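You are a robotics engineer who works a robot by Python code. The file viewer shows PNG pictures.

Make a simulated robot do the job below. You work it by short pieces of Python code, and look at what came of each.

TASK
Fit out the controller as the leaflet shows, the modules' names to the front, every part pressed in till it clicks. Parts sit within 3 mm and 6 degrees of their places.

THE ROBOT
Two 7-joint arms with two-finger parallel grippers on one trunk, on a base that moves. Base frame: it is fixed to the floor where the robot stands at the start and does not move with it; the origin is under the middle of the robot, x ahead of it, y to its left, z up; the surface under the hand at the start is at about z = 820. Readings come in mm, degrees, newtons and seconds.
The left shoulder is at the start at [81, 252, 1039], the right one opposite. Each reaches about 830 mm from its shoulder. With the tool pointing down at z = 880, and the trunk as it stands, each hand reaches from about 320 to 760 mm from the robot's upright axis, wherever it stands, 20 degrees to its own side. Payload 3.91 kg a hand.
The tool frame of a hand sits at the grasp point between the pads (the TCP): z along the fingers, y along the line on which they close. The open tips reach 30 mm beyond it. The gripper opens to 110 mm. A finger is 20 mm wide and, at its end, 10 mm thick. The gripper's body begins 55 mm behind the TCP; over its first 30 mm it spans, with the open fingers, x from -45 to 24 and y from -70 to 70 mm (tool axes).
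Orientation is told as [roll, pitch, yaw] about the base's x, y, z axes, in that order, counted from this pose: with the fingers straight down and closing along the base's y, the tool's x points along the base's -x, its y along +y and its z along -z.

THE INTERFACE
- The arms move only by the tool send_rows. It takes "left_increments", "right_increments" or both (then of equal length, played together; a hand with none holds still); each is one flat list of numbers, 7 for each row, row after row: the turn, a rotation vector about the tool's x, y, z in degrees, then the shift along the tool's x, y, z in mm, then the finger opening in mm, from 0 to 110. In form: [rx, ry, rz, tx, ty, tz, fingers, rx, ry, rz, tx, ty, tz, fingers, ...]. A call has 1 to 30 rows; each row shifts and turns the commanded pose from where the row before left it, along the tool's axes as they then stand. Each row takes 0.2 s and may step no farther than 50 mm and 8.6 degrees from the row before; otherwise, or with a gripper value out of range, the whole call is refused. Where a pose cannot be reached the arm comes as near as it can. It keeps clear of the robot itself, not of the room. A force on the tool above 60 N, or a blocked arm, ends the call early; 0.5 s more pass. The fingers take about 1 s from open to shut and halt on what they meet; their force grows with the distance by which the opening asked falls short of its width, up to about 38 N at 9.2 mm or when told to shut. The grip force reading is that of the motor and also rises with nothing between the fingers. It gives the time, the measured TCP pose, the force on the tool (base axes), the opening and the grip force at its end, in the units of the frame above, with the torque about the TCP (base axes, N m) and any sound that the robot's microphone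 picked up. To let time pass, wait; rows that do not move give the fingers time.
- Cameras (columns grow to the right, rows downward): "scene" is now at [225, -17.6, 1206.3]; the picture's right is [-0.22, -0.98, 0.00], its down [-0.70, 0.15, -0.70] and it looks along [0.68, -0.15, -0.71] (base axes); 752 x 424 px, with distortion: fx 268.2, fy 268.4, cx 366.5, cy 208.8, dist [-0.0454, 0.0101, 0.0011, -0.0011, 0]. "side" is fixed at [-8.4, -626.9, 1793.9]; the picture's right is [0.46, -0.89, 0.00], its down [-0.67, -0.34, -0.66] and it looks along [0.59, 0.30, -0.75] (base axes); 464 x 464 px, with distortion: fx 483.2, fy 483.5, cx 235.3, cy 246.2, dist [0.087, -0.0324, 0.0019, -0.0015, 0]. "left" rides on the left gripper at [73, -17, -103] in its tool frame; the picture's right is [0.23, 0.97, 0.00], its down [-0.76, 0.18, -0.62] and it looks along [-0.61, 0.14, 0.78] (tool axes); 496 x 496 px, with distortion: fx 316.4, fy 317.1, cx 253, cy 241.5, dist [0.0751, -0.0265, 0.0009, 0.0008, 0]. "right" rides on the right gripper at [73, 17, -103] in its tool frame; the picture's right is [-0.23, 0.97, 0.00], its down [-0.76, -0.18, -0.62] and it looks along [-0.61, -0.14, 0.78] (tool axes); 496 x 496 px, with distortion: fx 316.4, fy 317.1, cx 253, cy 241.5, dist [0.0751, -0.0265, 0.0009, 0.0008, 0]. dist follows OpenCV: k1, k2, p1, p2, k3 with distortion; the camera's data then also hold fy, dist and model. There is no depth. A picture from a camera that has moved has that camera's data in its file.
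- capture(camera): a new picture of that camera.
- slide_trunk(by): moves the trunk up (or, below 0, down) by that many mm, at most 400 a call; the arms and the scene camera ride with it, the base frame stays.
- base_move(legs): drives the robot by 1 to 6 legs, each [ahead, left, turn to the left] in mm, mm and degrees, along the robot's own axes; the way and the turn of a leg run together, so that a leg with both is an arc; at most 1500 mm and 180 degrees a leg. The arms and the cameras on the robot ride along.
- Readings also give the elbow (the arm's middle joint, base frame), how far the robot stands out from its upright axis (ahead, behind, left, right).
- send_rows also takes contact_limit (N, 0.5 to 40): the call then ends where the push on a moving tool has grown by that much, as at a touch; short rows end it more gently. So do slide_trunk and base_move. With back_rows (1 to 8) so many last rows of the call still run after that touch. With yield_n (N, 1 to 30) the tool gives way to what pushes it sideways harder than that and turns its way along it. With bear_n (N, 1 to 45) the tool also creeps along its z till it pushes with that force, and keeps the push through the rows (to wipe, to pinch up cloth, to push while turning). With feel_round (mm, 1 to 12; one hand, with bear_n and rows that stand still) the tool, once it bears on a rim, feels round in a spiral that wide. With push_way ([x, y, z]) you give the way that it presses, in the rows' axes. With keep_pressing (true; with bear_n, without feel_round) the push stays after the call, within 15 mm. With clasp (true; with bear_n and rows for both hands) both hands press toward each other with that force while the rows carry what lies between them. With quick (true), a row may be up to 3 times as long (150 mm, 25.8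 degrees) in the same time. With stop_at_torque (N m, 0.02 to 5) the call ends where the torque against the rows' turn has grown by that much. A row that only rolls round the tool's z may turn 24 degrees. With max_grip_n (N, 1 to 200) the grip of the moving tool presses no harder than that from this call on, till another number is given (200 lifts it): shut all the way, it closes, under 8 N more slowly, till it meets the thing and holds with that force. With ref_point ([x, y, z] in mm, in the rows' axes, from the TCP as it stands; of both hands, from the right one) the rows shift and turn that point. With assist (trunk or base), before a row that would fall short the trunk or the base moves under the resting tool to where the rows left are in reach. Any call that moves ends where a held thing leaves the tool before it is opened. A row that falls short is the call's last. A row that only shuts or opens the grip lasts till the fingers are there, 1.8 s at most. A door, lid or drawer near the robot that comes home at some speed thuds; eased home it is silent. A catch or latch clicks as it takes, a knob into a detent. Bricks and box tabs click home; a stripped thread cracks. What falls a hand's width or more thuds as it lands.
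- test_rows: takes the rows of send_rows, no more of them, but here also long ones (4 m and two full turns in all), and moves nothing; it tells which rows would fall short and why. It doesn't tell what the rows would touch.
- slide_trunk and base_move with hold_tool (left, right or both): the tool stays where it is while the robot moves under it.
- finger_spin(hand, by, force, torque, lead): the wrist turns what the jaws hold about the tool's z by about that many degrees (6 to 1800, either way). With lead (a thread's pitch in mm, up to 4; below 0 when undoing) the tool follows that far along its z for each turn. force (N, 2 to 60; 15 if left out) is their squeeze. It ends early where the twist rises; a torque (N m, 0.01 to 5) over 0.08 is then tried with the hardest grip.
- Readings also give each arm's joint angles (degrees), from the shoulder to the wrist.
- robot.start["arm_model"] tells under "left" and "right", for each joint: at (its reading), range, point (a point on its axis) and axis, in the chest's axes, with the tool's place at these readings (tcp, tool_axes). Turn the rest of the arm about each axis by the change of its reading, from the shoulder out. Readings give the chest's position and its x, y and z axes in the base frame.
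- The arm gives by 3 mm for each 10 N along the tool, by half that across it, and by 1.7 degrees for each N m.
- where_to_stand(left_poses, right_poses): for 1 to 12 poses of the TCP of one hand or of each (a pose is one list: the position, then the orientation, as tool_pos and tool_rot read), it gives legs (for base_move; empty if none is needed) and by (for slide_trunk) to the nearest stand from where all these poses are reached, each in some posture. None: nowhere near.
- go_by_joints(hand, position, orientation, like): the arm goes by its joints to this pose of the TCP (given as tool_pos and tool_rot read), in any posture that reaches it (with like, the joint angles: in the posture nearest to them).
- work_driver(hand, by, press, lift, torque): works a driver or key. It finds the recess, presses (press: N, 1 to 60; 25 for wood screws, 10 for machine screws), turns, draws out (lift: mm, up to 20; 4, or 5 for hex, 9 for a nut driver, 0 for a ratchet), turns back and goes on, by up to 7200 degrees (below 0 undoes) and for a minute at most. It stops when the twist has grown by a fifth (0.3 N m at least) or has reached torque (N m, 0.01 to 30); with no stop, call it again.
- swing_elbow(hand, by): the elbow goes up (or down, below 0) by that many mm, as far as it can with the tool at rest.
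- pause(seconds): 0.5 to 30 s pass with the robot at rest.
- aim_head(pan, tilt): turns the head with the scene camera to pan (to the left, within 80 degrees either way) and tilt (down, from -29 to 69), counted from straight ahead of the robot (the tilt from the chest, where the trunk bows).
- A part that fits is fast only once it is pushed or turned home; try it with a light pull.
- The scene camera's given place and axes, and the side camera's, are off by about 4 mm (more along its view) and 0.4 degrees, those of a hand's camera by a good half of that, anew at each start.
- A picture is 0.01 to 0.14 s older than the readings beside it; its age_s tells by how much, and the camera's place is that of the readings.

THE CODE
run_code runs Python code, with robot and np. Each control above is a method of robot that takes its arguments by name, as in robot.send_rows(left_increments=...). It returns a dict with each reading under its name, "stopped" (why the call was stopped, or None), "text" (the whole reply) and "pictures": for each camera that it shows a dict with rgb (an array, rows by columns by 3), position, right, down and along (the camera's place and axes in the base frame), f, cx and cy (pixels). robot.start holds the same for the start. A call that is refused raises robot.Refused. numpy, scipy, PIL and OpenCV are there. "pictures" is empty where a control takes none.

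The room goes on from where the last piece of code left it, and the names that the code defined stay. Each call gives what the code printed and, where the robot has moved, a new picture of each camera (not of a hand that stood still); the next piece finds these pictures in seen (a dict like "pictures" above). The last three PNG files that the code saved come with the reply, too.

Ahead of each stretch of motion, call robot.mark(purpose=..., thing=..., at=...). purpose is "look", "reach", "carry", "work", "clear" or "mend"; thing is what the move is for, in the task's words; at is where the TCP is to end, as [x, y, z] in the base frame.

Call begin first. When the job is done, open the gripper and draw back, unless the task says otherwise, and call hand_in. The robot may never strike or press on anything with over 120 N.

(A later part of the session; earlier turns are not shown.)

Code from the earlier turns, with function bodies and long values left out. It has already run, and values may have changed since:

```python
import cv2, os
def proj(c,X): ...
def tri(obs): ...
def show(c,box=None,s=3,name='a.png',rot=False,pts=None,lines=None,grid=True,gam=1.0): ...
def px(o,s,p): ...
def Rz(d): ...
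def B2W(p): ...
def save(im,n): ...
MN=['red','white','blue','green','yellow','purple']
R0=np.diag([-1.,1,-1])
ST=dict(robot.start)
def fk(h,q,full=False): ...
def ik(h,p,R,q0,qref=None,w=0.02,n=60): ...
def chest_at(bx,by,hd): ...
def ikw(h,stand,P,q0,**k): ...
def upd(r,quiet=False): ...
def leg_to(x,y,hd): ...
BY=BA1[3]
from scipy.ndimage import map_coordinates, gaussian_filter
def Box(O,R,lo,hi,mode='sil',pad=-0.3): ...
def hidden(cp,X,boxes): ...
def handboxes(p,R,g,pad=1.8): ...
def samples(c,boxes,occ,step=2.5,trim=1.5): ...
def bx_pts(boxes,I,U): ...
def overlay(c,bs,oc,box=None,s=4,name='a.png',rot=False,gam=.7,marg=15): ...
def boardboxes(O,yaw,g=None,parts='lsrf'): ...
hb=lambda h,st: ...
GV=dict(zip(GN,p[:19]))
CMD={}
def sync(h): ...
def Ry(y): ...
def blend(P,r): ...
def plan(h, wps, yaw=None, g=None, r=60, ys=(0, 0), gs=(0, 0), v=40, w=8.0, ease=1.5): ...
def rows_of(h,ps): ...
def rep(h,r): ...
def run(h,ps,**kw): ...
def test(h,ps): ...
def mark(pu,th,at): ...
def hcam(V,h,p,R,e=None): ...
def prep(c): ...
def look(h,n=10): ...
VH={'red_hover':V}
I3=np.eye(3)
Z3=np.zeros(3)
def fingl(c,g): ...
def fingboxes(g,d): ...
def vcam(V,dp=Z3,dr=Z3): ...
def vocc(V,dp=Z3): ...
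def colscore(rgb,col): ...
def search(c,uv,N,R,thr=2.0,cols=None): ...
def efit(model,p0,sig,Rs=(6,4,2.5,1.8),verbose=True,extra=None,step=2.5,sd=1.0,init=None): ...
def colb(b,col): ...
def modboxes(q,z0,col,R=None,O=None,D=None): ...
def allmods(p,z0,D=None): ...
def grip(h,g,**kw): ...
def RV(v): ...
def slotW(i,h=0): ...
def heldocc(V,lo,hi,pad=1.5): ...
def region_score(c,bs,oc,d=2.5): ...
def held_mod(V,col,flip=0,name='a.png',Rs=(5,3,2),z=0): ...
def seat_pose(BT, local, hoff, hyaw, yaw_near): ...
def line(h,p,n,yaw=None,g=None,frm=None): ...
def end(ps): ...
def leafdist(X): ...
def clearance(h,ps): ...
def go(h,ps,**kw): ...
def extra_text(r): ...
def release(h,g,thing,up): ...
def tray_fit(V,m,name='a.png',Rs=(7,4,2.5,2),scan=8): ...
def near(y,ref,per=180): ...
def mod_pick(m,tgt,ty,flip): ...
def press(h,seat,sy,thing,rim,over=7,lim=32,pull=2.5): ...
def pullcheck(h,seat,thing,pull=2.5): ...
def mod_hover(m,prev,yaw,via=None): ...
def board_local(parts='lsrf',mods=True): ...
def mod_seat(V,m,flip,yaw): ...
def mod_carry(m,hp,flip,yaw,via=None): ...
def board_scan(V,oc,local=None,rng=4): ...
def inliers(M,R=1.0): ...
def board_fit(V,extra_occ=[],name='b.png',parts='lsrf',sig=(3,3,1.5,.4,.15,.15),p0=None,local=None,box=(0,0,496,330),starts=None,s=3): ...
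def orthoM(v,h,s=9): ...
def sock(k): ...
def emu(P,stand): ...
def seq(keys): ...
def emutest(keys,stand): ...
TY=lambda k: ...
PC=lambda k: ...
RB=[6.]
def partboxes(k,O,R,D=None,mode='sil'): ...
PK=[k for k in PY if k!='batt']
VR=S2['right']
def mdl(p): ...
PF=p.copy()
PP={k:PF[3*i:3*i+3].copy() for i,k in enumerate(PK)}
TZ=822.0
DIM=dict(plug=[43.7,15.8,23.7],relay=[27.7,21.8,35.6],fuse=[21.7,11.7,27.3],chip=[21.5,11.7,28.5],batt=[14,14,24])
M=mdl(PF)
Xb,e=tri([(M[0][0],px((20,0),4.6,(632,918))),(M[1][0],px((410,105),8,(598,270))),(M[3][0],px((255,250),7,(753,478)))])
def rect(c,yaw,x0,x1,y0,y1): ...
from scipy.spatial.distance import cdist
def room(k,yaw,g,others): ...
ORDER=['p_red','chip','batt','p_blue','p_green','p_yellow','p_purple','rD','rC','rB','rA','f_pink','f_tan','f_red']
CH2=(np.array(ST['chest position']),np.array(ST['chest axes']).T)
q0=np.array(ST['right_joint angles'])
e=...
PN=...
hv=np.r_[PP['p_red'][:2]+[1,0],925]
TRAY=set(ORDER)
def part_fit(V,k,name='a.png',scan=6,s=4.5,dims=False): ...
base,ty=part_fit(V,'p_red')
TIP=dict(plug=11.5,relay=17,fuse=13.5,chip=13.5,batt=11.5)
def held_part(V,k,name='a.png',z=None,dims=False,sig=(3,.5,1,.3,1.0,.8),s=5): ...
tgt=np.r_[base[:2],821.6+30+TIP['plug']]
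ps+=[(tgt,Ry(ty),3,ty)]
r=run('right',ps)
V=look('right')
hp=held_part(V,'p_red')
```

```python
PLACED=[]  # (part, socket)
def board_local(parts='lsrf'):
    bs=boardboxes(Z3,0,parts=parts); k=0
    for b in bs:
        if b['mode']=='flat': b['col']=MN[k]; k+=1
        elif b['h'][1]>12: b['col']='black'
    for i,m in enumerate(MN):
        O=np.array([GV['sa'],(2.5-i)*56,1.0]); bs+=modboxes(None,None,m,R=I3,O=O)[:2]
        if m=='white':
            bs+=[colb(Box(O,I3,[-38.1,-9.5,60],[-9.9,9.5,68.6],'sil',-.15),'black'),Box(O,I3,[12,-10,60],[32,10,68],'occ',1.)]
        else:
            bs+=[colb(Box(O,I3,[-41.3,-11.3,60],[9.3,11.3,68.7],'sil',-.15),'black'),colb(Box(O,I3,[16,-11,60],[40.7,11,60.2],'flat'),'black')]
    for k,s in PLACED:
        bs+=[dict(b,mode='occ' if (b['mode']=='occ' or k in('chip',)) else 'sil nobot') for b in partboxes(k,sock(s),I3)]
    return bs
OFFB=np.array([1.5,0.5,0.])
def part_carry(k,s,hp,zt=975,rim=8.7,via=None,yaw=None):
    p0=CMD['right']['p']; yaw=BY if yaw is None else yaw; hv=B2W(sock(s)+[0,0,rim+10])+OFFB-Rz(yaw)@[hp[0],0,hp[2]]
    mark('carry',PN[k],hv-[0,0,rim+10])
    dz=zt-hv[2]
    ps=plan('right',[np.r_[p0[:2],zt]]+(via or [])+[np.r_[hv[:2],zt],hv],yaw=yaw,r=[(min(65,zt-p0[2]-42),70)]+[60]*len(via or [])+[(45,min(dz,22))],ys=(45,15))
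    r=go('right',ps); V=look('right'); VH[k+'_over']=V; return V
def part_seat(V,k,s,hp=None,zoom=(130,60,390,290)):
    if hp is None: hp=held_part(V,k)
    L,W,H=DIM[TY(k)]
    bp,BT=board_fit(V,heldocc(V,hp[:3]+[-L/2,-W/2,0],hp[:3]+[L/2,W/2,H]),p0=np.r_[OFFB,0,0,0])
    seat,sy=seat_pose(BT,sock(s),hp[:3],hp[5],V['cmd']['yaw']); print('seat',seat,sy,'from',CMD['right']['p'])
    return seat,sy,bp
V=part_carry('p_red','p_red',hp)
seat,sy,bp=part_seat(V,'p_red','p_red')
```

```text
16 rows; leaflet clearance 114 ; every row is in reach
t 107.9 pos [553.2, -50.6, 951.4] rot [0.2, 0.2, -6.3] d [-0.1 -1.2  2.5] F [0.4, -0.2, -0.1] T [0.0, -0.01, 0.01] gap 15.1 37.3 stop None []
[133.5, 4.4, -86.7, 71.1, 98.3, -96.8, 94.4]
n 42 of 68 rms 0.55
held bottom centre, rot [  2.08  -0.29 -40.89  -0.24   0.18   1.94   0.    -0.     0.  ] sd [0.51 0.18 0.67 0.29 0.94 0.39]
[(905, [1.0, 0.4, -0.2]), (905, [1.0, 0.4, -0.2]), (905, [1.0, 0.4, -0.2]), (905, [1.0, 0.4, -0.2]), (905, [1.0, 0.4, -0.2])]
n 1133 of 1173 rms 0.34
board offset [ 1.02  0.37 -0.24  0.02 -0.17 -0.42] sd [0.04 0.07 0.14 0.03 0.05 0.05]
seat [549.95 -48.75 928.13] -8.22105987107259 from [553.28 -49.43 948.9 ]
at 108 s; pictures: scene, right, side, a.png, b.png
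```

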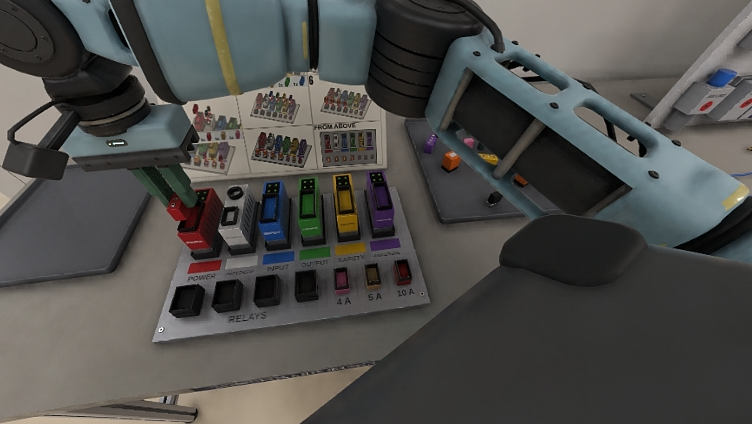

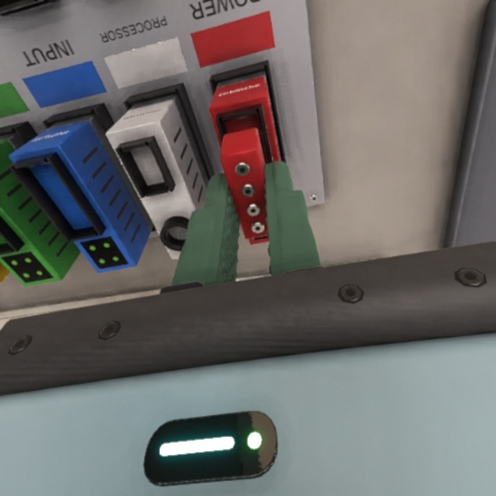

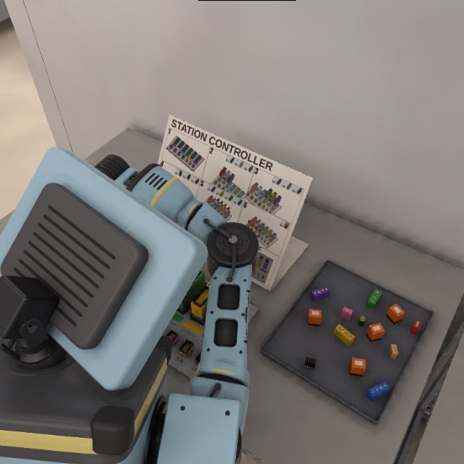

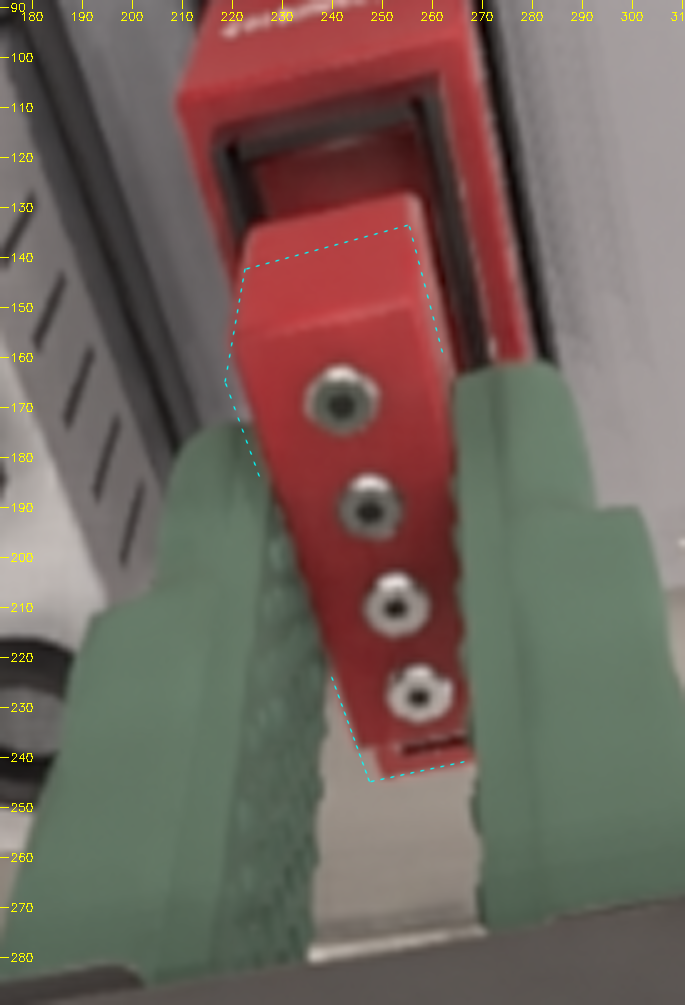

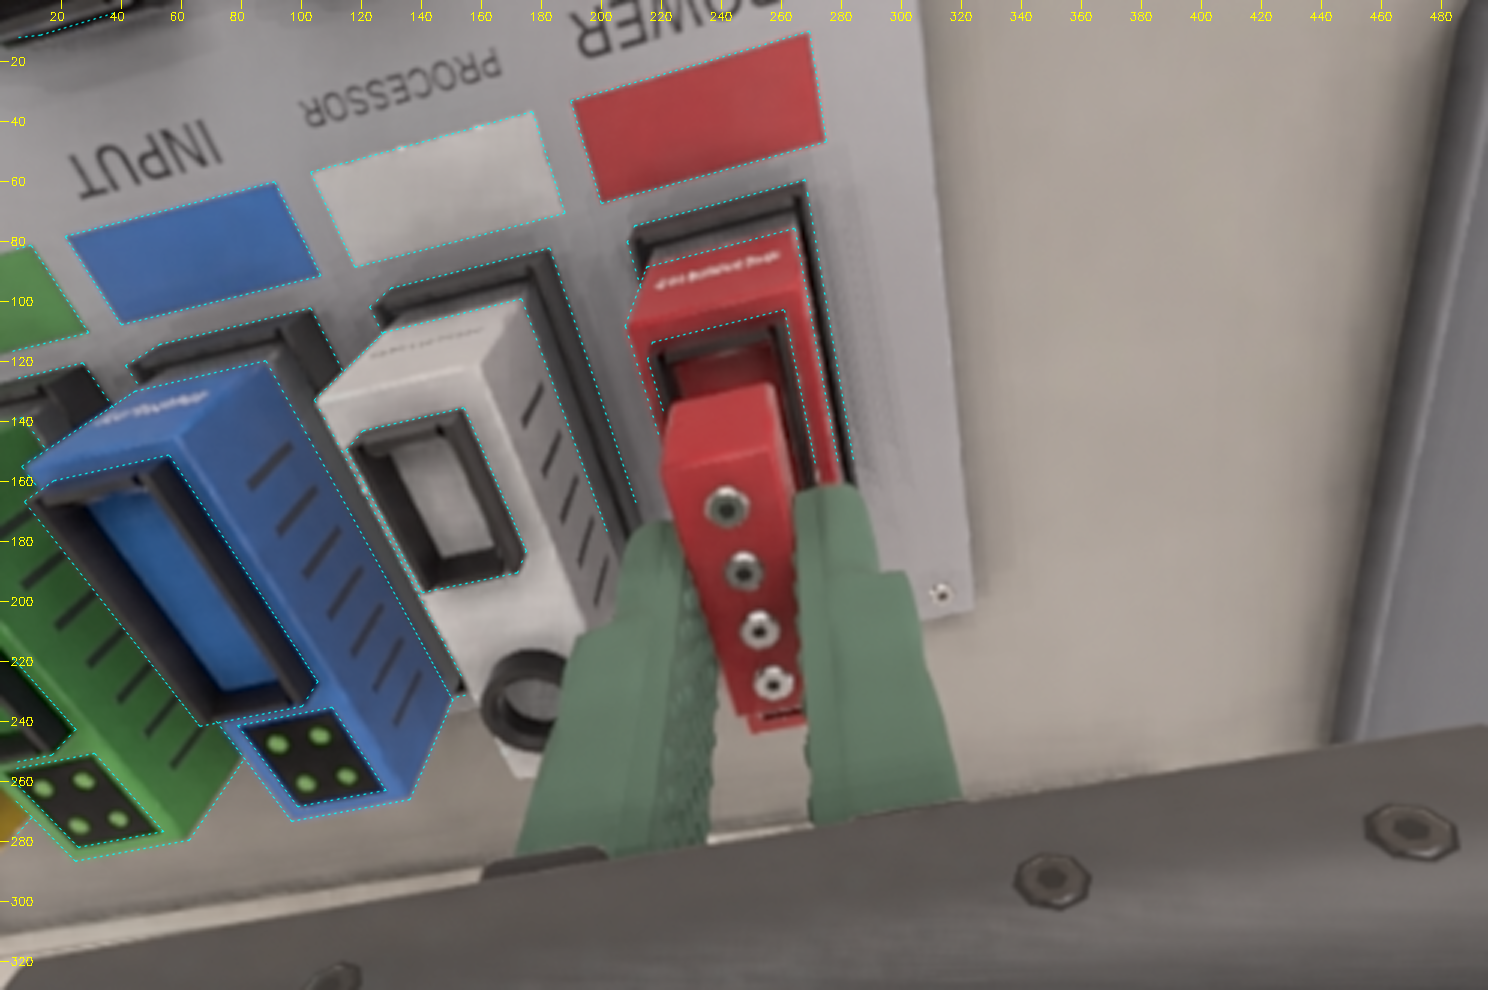

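```python
def slip(k,hp,Va=None,Vb=None):
    Va=Va or VH[k+'_held']; Vb=Vb or VH[k+'_over']; L,W,H=DIM[TY(k)]; c=hcam(Va,'right',Z3,R0)
    q=proj(c,hp[:3]+np.array([[-L/2-1,-W/2+1,H],[-L/2-1,W/2-1,H],[L/2+1,W/2-1,H],[L/2+1,-W/2+1,H]]))
    m=np.zeros((496,496),np.uint8); cv2.fillPoly(m,[q.round().astype(np.int32)],1)
    def g(V):
        a=np.log(V['g'].mean(-1)+8); return a-gaussian_filter(a,3)
    a,b=g(Va),g(Vb); ys,xs=np.nonzero(m); best=[]
    for dv in np.arange(-6,6.1,.5):
        for du in np.arange(-2,2.1,.5):
            t=map_coordinates(b,[ys+dv,xs+du],order=1); best.append((np.corrcoef(a[ys,xs],t)[0,1],du,dv))
    s=max(best); print('slip px',s[1:],'corr %.2f'%s[0]); return s
hp=np.array([-.55,0,-42.3,0,0,.15]); slip('p_red',hp)
seat,sy,bp=part_seat(V,'p_red','p_red',hp)
ok=press('right',seat,sy,PN['p_red'],8.7,over=6.5,lim=28); print(ok)
```

```text
slip px (np.float64(0.0), np.float64(0.0)) corr 0.87
[(904, [1.0, 0.4, -0.3]), (904, [1.0, 0.4, -0.3]), (904, [1.0, 0.4, -0.3]), (904, [1.0, 0.4, -0.3]), (904, [1.0, 0.4, -0.3])]
n 1135 of 1174 rms 0.34
board offset [ 1.02  0.37 -0.26  0.02 -0.18 -0.42] sd [0.04 0.07 0.14 0.03 0.05 0.05]
seat [552.52 -49.39 929.52] -6.430959446375179 from [553.28 -49.43 948.9 ]
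t 109.9 pos [552.5, -50.2, 931.9] rot [0.4, -0.2, -6.4] d [-0.  -0.8  8.9] F [3.1, -0.8, 14.1] T [-0.07, -0.07, 0.05] gap 15.1 37.9 stop None ['left_mean force: [-0.26, -0.37, 0.44]', 'right_mean force: [2.18, -0.05, 13.96]', 'heard: snap']
t 110.8 pos [552.7, -50.0, 931.9] rot [0.3, -0.1, -6.4] d [ 0.2 -0.6 -0.1] F [0.6, 0.2, -4.8] T [0.0, -0.1, -0.03] gap 15.1 37.9 stop None ['left_mean force: [0.06, 0.11, 0.38]', 'right_mean force: [-0.89, -0.37, -3.57]']
True
at 111 s; pictures: scene, right, side, b.png
```

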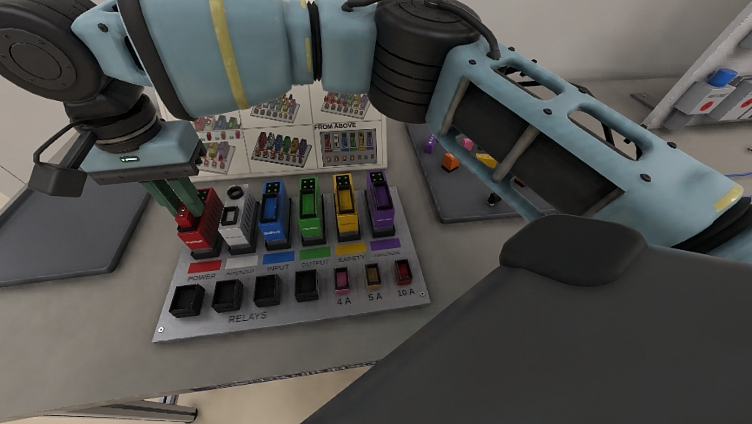

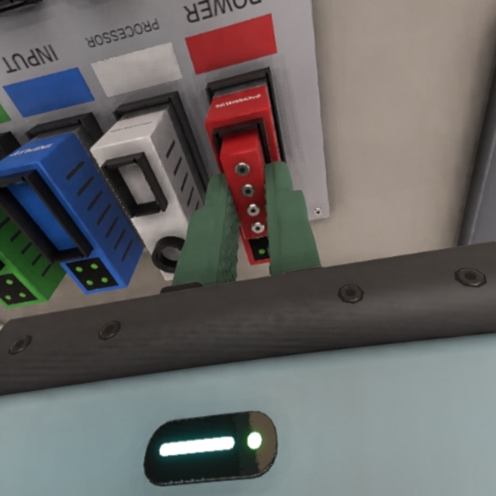

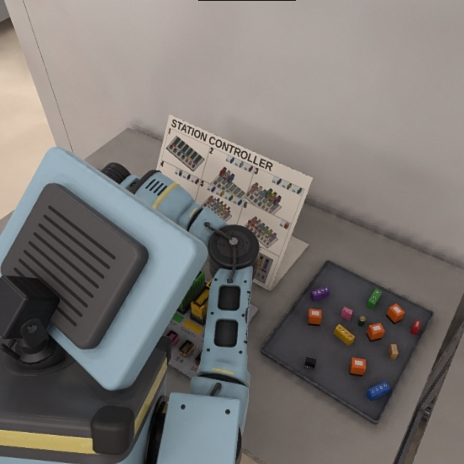

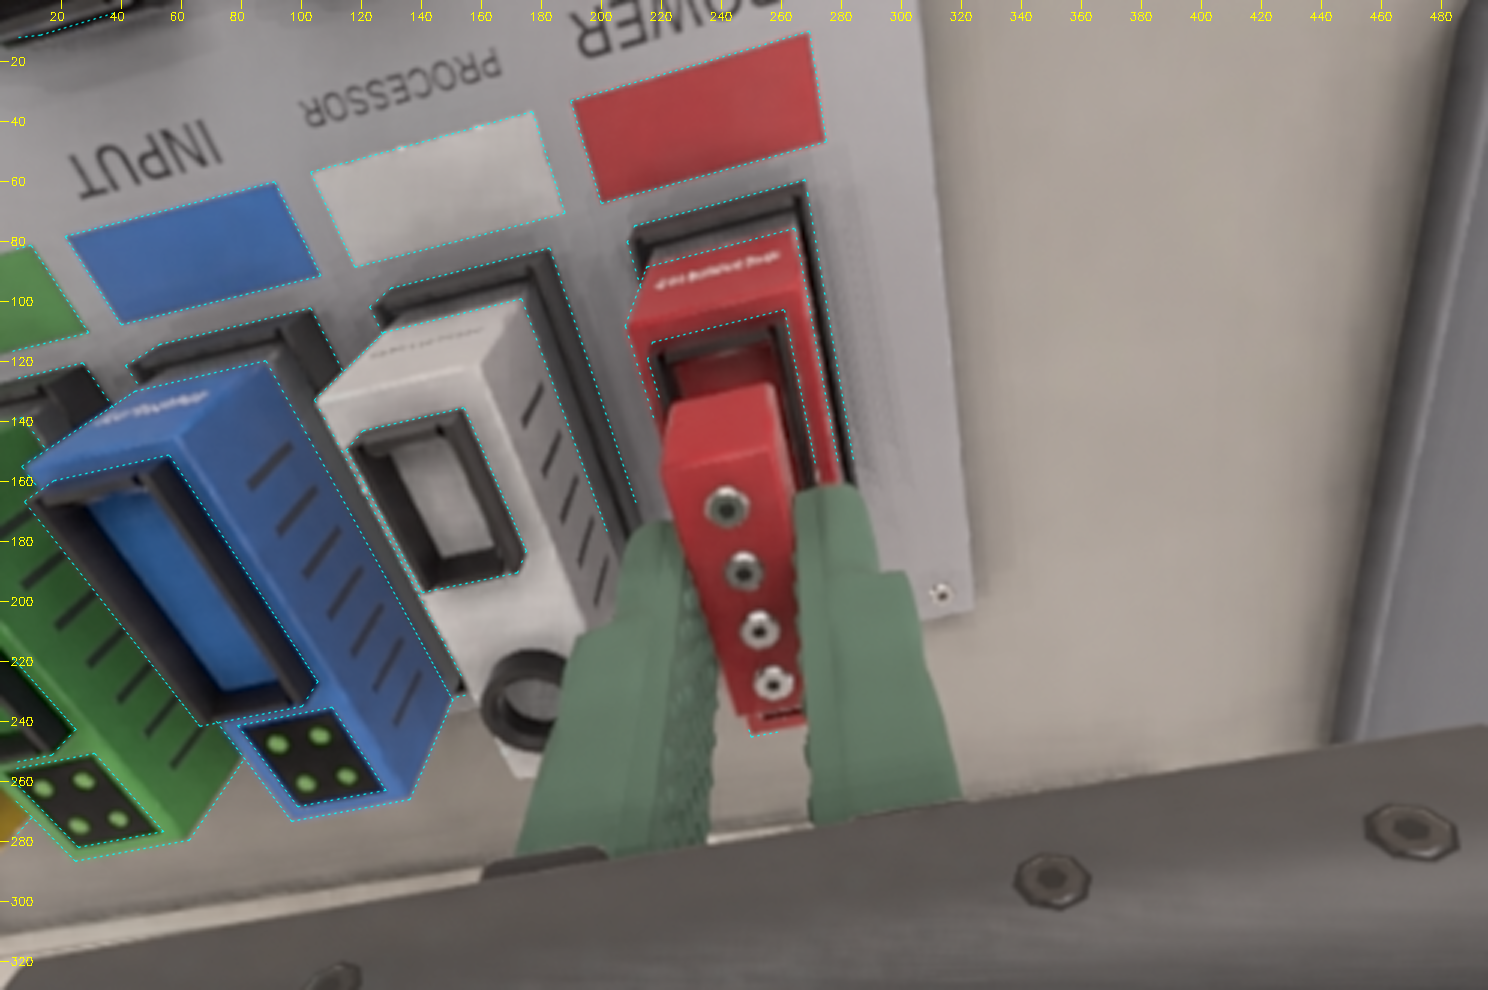

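```python
OFFT=np.array([2.0,0.6])
def part_hover(k,prev,yaw,gopen=None,zt=970,zh=905,via=None,fit=True,**kw):
    g0=ST['right_finger_gap']; release('right',round(g0+12),PN[prev],zt)
    p0=CMD['right']['p']; hv=np.r_[PP[k][:2]+OFFT,zh]; g=gopen or DIM[TY(k)][1]+15
    mark('reach',PN[k],np.r_[hv[:2],TZ+30+TIP[TY(k)]])
    ps=plan('right',[np.r_[p0[:2],zt]]+(via or [])+[np.r_[hv[:2],zt],hv],yaw=yaw,g=g,r=[(min(45,zt-p0[2]-20),55)]+[60]*len(via or [])+[(110,zt-zh-8)],ys=(35,10),gs=(35,10))
    r=go('right',ps); V=look('right'); VH[k+'_hover']=V
    if fit:
        base,ty=part_fit(V,k,**kw); print(base,ty); return base,ty
PLACED.append(('p_red','p_red'))
base,ty=part_hover('chip','p_red',-79.5,dims=True,s=7)
```

```text
t 111.8 pos [552.8, -50.0, 932.1] rot [0.3, -0.1, -6.4] d [ 0.3 -0.6  0.1] F [0.4, 0.3, 0.1] T [-0.03, -0.02, 0.02] gap 27.1 0.1 stop None ['left_mean force: [-0.22, 0.04, -0.19]', 'right_mean force: [-0.67, -0.03, -0.5]']
16 rows; leaflet clearance 111 ; every row is in reach
t 115.5 pos [513.3, -541.7, 903.9] rot [-0.3, -0.1, -79.4] d [ 0.4  1.  -1.1] F [0.1, -0.5, -0.2] T [-0.04, 0.0, -0.02] gap 27.1 0.0 stop None []
[131.6, 94.1, -85.9, 131.3, 97.7, -99.5, 137.8]
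n 65 of 67 rms 0.41
chip offset [ 1.12 -3.99 -0.89  0.78 -1.08 -1.17 -2.7 ] sd [0.12 0.49 0.97 0.94]
[ 512.03 -547.26  821.11] 100.90967969647828
at 115 s; pictures: scene, right, side, a.png
```

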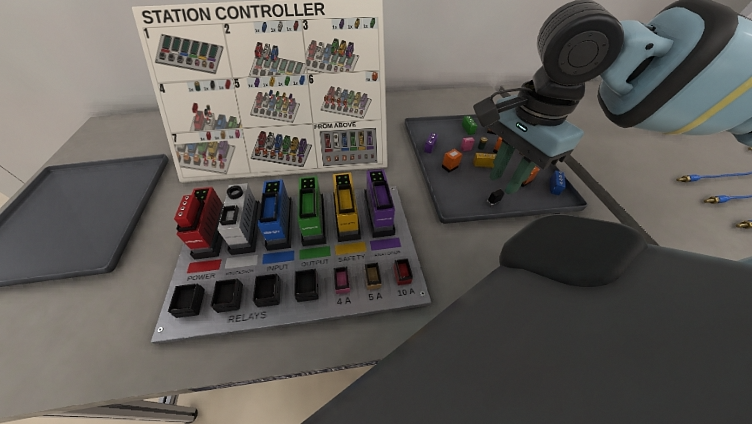

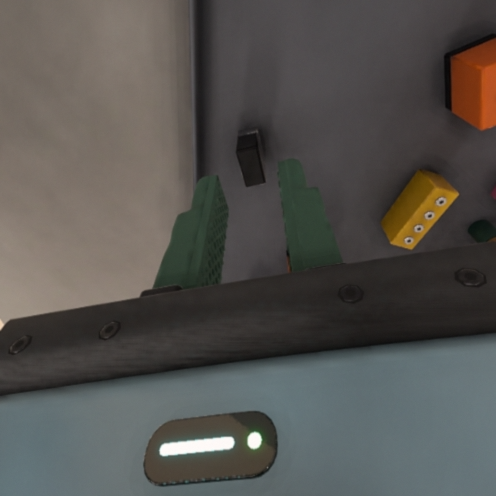

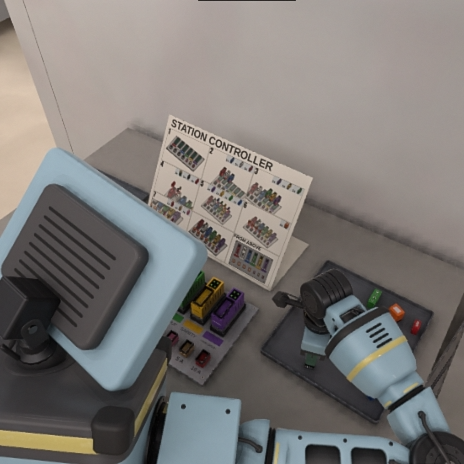

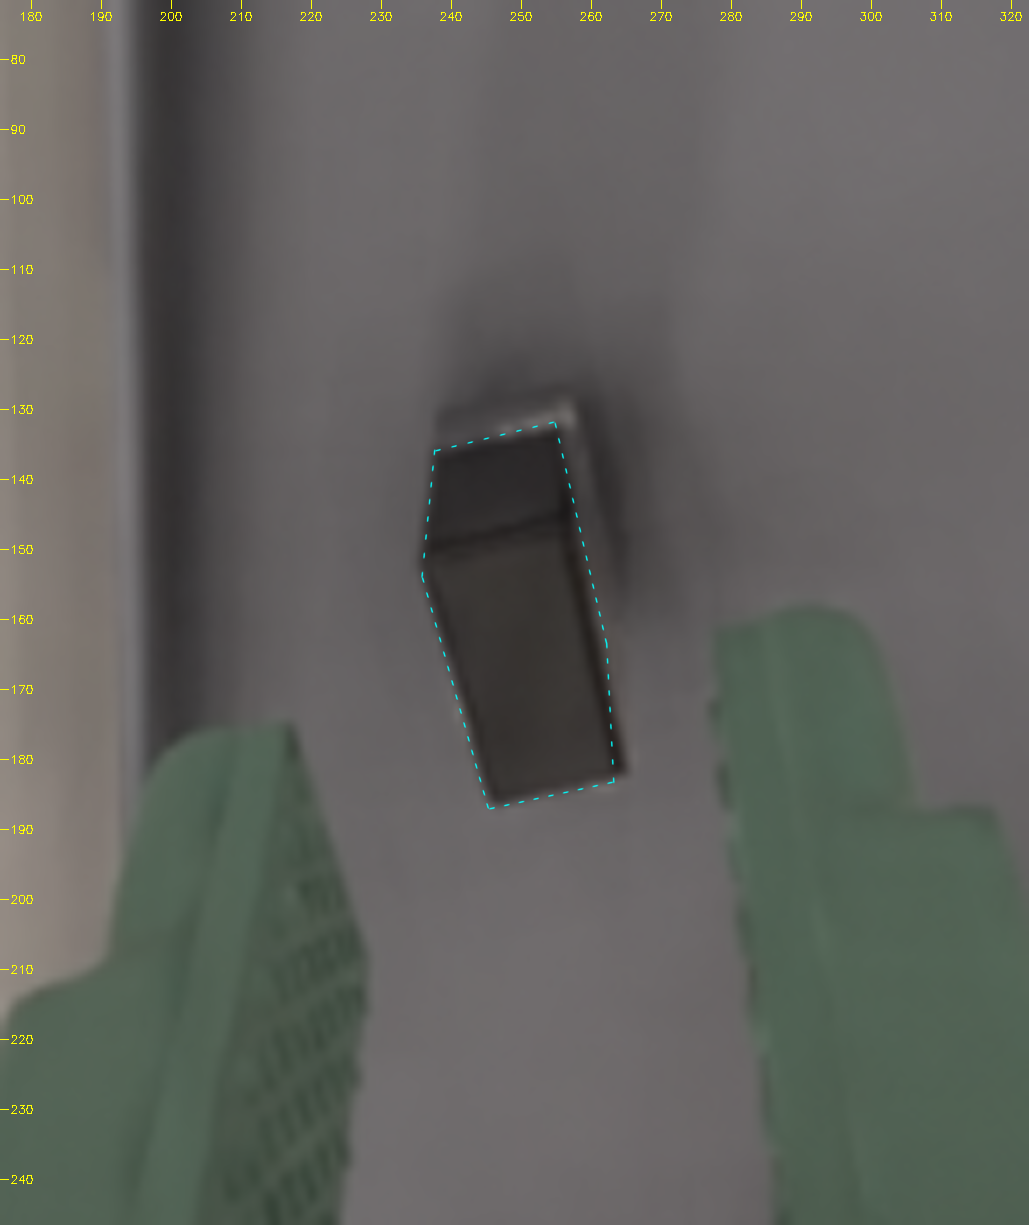

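```python
VS=[VH['p_red_hover'],VH['p_red_held'],VH['chip_hover'],VR]
def mdl(p):
    O=np.r_[p[:2],TZ]; R=Rz(p[2]); ch=[colb(Box(O,R,[-p[3]/2,-p[4]/2,p[5]],[p[3]/2,p[4]/2,p[6]],'sil',-.15),'black')]
    out=[]
    for i,V in enumerate(VS):
        oth=sum([partboxes(o,np.r_[PP[o][:2],TZ],Rz(PP[o][2])) for o in ORDER if o!='chip' and (o!='p_red' or i!=2)],[])
        d=p[7+3*i:10+3*i]; out.append((vcam(V,d),ch+oth,vocc(V,d)))
    return out
p=efit(mdl,np.r_[PP['chip'],21,11,10,29,-2.8,-.9,.5,-2.8,-.9,.5,-1.5,0,0,-2.4,0,0],[3,3,3,1,1,4,3]+[2,2,1]*4,Rs=(5,3,2,1.5),step=2); print(p[:7],efit.sd[:7],p[7:].reshape(4,3))
M=mdl(p); PCH=p.copy()
ims=[overlay(*M[i],box=b,s=6,name=None) for i,b in enumerate([(140,70,220,150),(110,105,190,185),(210,120,290,200)])]; save(np.hstack(ims),'a.png')
overlay(*M[2],box=(200,0,496,270),s=4,name='b.png');
```

```text
n 1334 of 1375 rms 0.31
[ 510.35 -542.81  100.45   20.33   10.57    8.95   29.66] [0.17 0.1  0.47 0.13 0.16 0.48 0.38] [[-2.66 -0.7   0.07]
 [-1.77 -0.35 -1.35]
 [-2.06  0.82 -1.45]
 [-2.46  0.26  0.85]]
at 115 s; pictures: a.png, b.png
```

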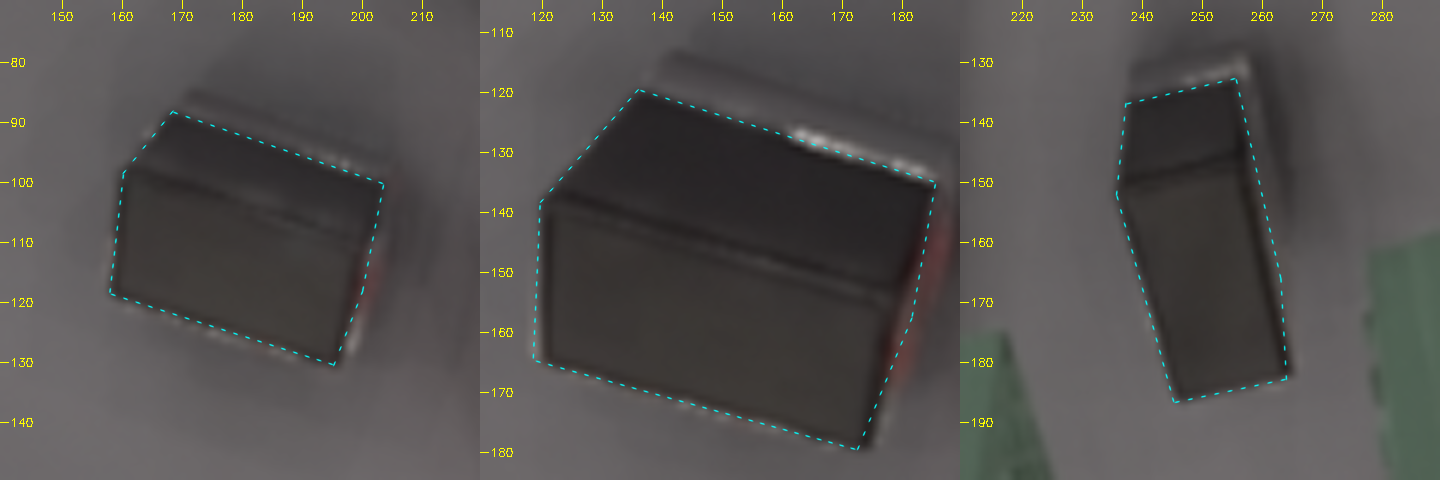

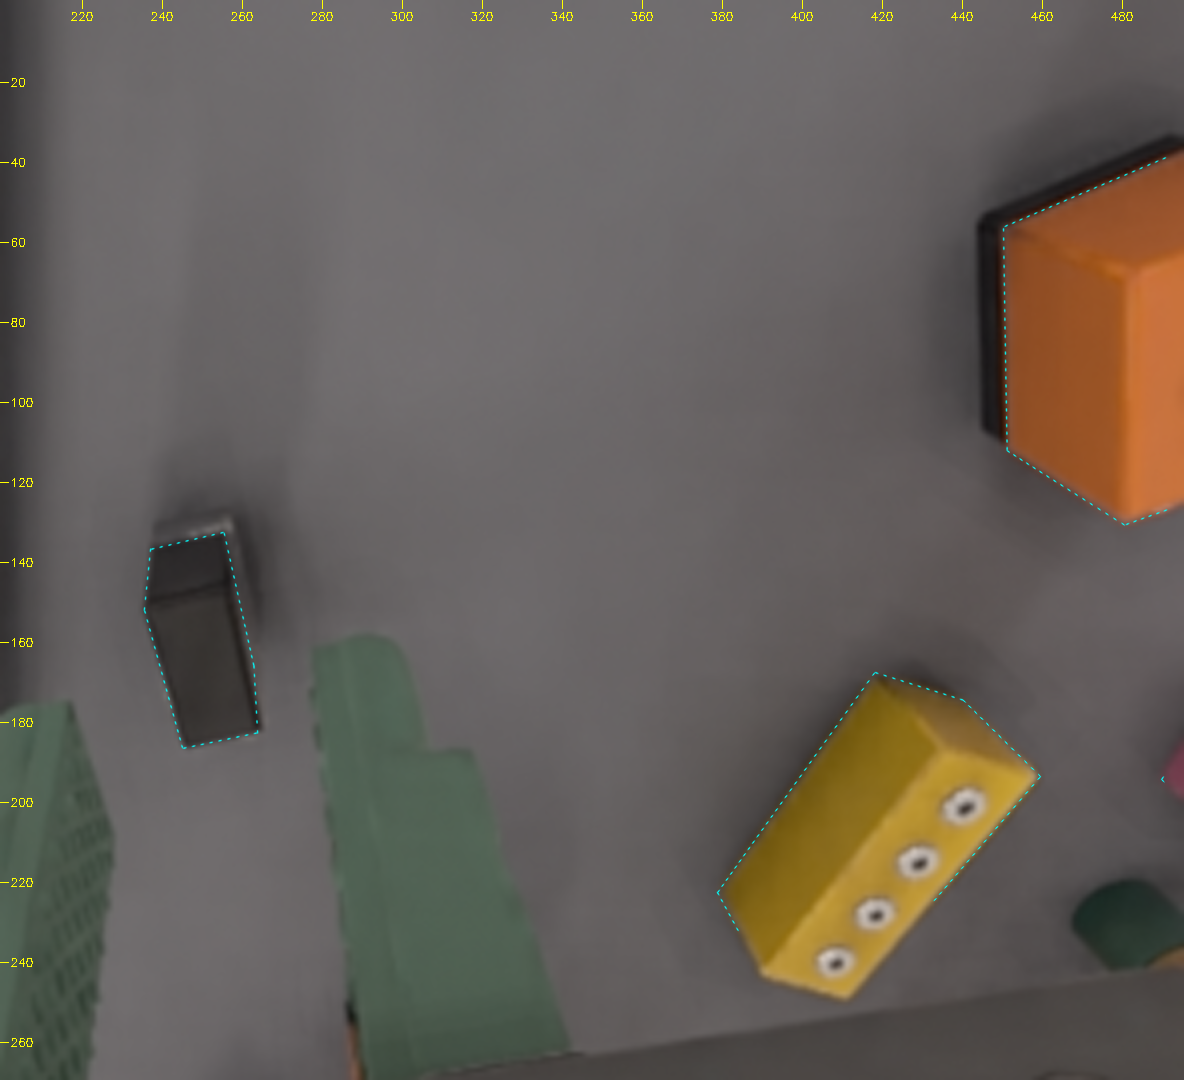

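```python
DIM['chip']=[20.4,10.6,29.7]; PP['chip']=PCH[:3].copy()
def partboxes(k,O,R,D=None,mode='sil'):
    L,W,H=(D or DIM)[TY(k)]
    if k=='batt': return [Box(O,R,[-6,-6,0],[6,6,H],'occ',1.5)]
    if k=='chip': return [colb(Box(O,R,[-L/2,-W/2,9],[L/2,W/2,H],mode,-.15),'black'),Box(O,R,[-L/2,-W/2,0],[L/2,W/2,8.7],'occ',-.15)]
    if TY(k)=='relay': return [colb(Box(O,R,[-L/2,-W/2,RB[0]],[L/2,W/2,H],mode,-.15),'orange'),Box(O,R,[-L/2,-W/2,0],[L/2,W/2,RB[0]-.3],'occ',-.15)]
    return [colb(Box(O,R,[-L/2,-W/2,0],[L/2,W/2,H],mode,-.15),PC(k))]
def part_pick(k,base,ty,fit=True,**kw):
    tgt=base+[0,0,30+TIP[TY(k)]]; y=near(ty,CMD['right']['yaw']); mark('reach',PN[k],tgt)
    ps=plan('right',[tgt+[0,0,min(28,CMD['right']['p'][2]-tgt[2]-4)],tgt],yaw=y,r=6,ys=(0,25),v=22); C=ps[-1]
    r=run('right',ps+[(C[0],C[1],max(0,DIM[TY(k)][1]-12),C[3])]); TRAY.discard(k)
    V=look('right'); VH[k+'_held']=V
    if abs(V['gap']-DIM[TY(k)][1])>2: raise RuntimeError('gap')
    if fit: return held_part(V,k,**kw)
hp=part_pick('chip',np.r_[PCH[:2],TZ]-PCH[13:16]-[0,0,.5],PCH[2],s=7)
V=part_carry('chip','chip',hp,rim=8.6); slip('chip',hp)
hp2=held_part(V,'chip',name='c.png',s=7)
seat,sy,bp=part_seat(V,'chip','chip',hp)
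```

```text
t 117.1 pos [512.3, -544.2, 866.1] rot [0.2, -0.2, -79.4] d [-0.1 -0.6 -0.4] F [0.2, -0.7, 0.3] T [0.02, 0.0, 0.01] gap 11.0 37.8 stop None []
n 51 of 51 rms 0.27
held bottom centre, rot [ -0.28  -0.1  -43.41  -0.02   0.07   0.33   0.    -0.     0.  ] sd [0.42 0.17 0.71 0.28 0.87 0.65]
15 rows; leaflet clearance 119 ; every row is in reach
t 120.6 pos [539.7, -105.4, 948.8] rot [0.3, 0.1, -6.4] d [ 0.6 -1.2 -0.7] F [0.2, 0.4, -0.1] T [0.01, -0.01, 0.02] gap 11.0 38.2 stop None []
[133.8, 15.0, -86.4, 87.4, 99.6, -96.3, 100.2]
slip px (np.float64(-0.5), np.float64(-0.5)) corr 0.79
n 51 of 51 rms 0.33
held bottom centre, rot [ -0.23  -0.1  -43.78  -0.    -0.24   0.61  -0.    -0.    -0.  ] sd [0.42 0.16 0.72 0.29 0.87 0.6 ]
[(1193, [0.5, 1.4, 2.1]), (1193, [0.5, 1.4, 2.1]), (1193, [0.5, 1.4, 2.1]), (1193, [0.5, 1.4, 2.1]), (1193, [0.5, 1.4, 2.1])]
n 1589 of 1685 rms 0.35
board offset [ 0.53  1.44  2.07  0.06 -0.35 -0.34] sd [0.03 0.03 0.08 0.02 0.04 0.05]
seat [ 537.77 -102.79  932.96] -6.572116630839057 from [ 539.08 -104.2   949.51]
at 121 s; pictures: scene, right, side, a.png, c.png, b.png
```

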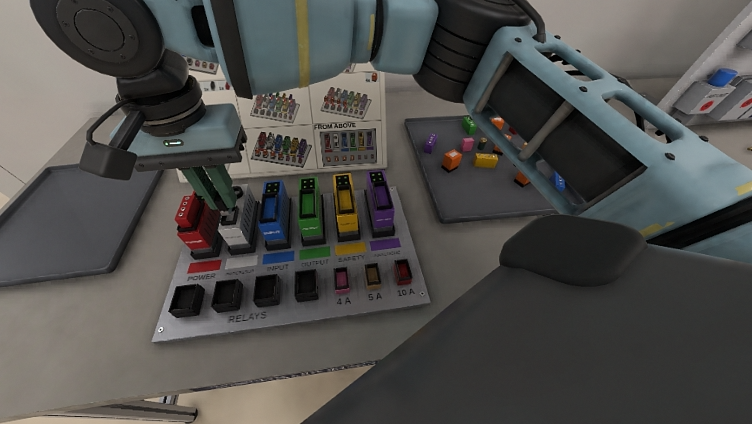

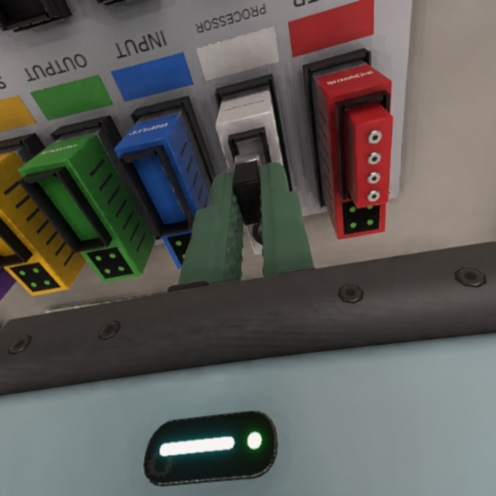

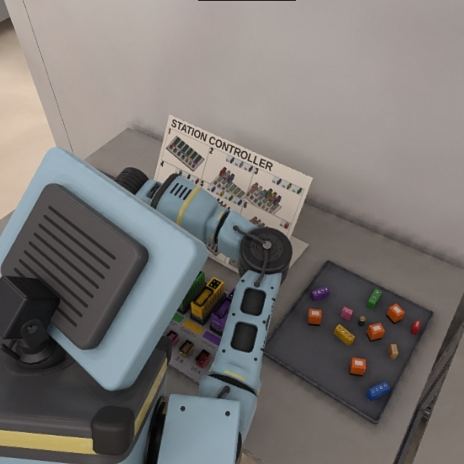

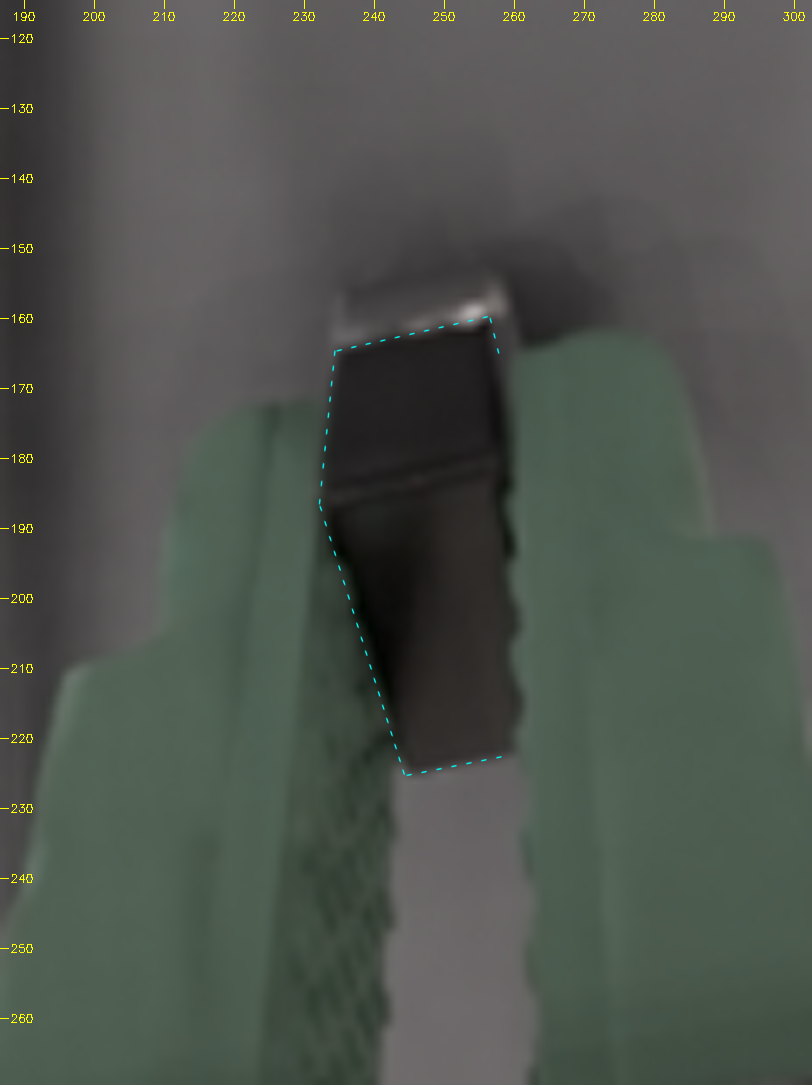

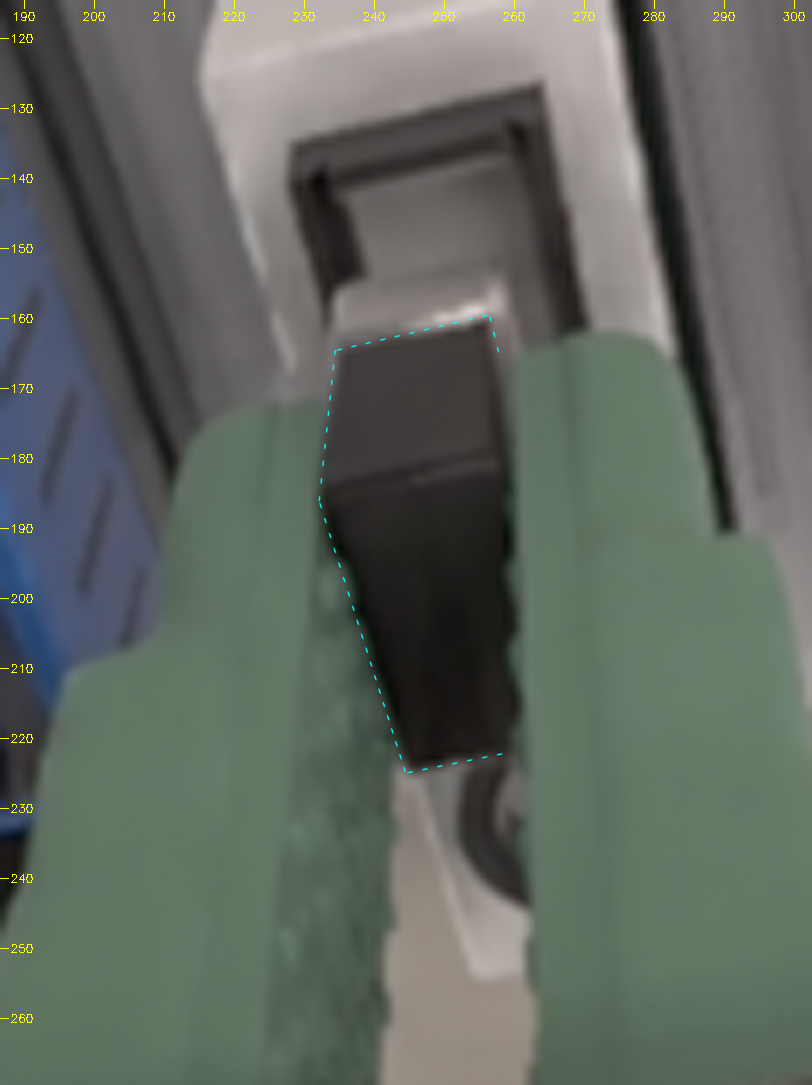

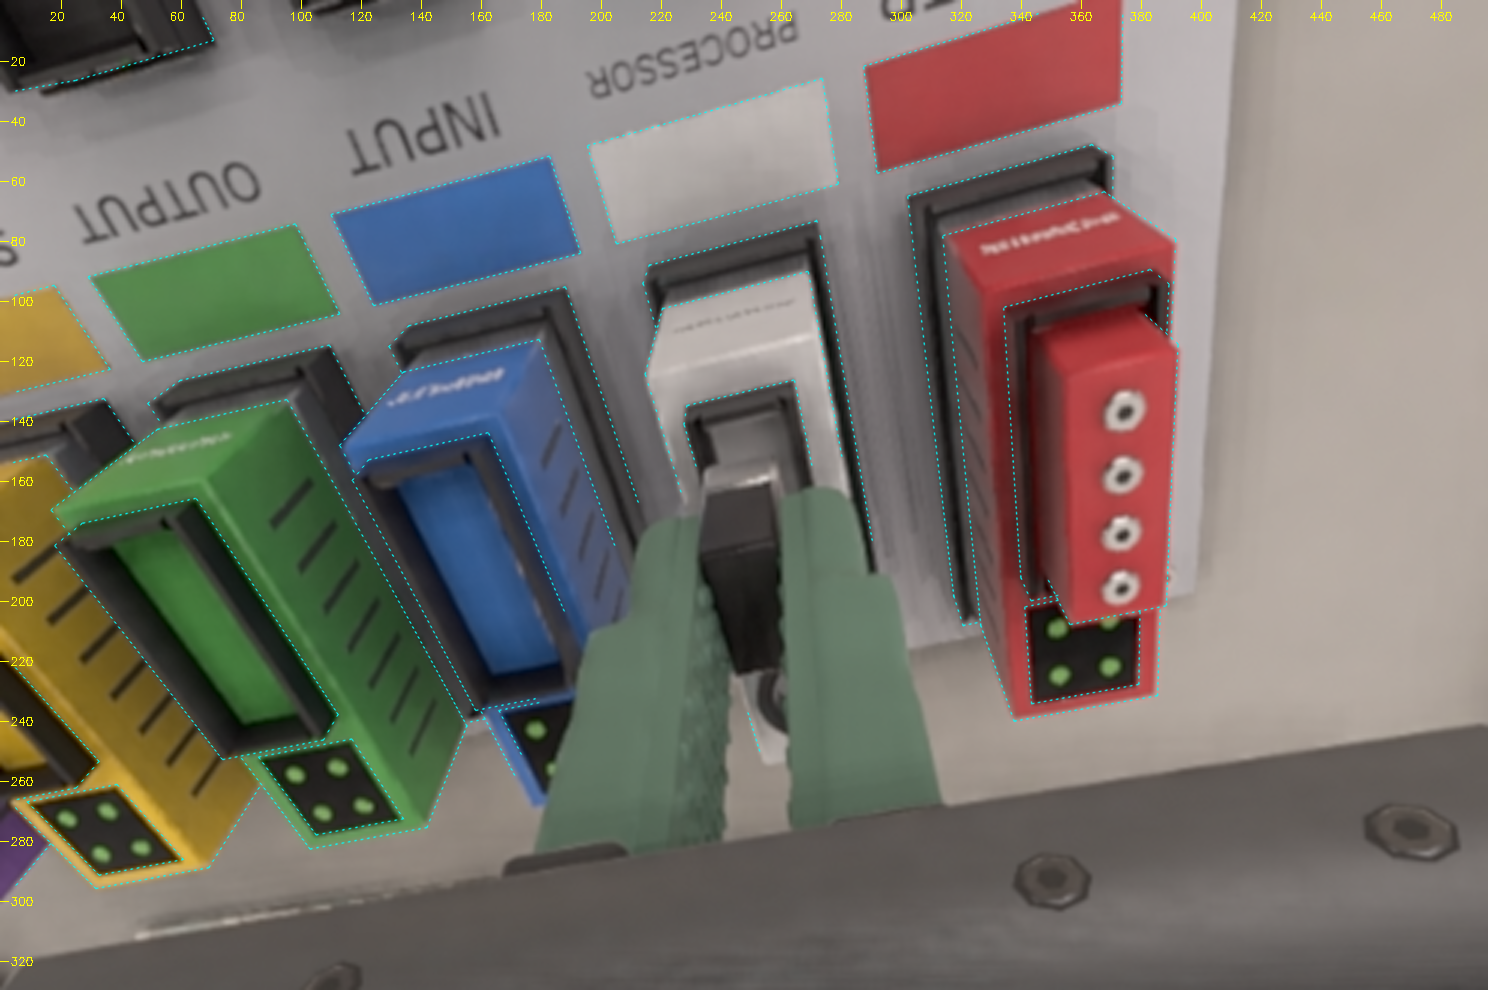

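```python
ok=press('right',seat+[.15,-.3,-.6],-6.4,PN['chip'],8.6,over=6.5,lim=28); print(ok)
if ok:
    PLACED.append(('chip','chip')); part_hover('batt','chip',68,gopen=28,fit=False)
    V=VH['batt_hover']; show(V,(150,70,350,270),6,'a.png',gam=.7)
```

```text
t 122.5 pos [537.2, -104.2, 933.7] rot [0.2, -0.1, -6.5] d [-0.7 -1.1  7.8] F [0.1, -3.6, 17.4] T [-0.15, -0.03, 0.02] gap 11.0 38.0 stop None ['left_mean force: [0.33, 0.03, 0.15]', 'right_mean force: [0.5, -3.53, 16.68]', 'heard: snap']
t 123.4 pos [537.3, -104.2, 933.9] rot [-0.1, 0.0, -6.6] d [-0.6 -1.1 -1. ] F [-0.8, -0.1, -2.4] T [-0.02, -0.03, 0.0] gap 11.0 38.1 stop None ['left_mean force: [-0.13, -0.36, -0.16]', 'right_mean force: [-0.17, -0.06, -0.77]']
False
at 123 s; pictures: scene, right, side
```

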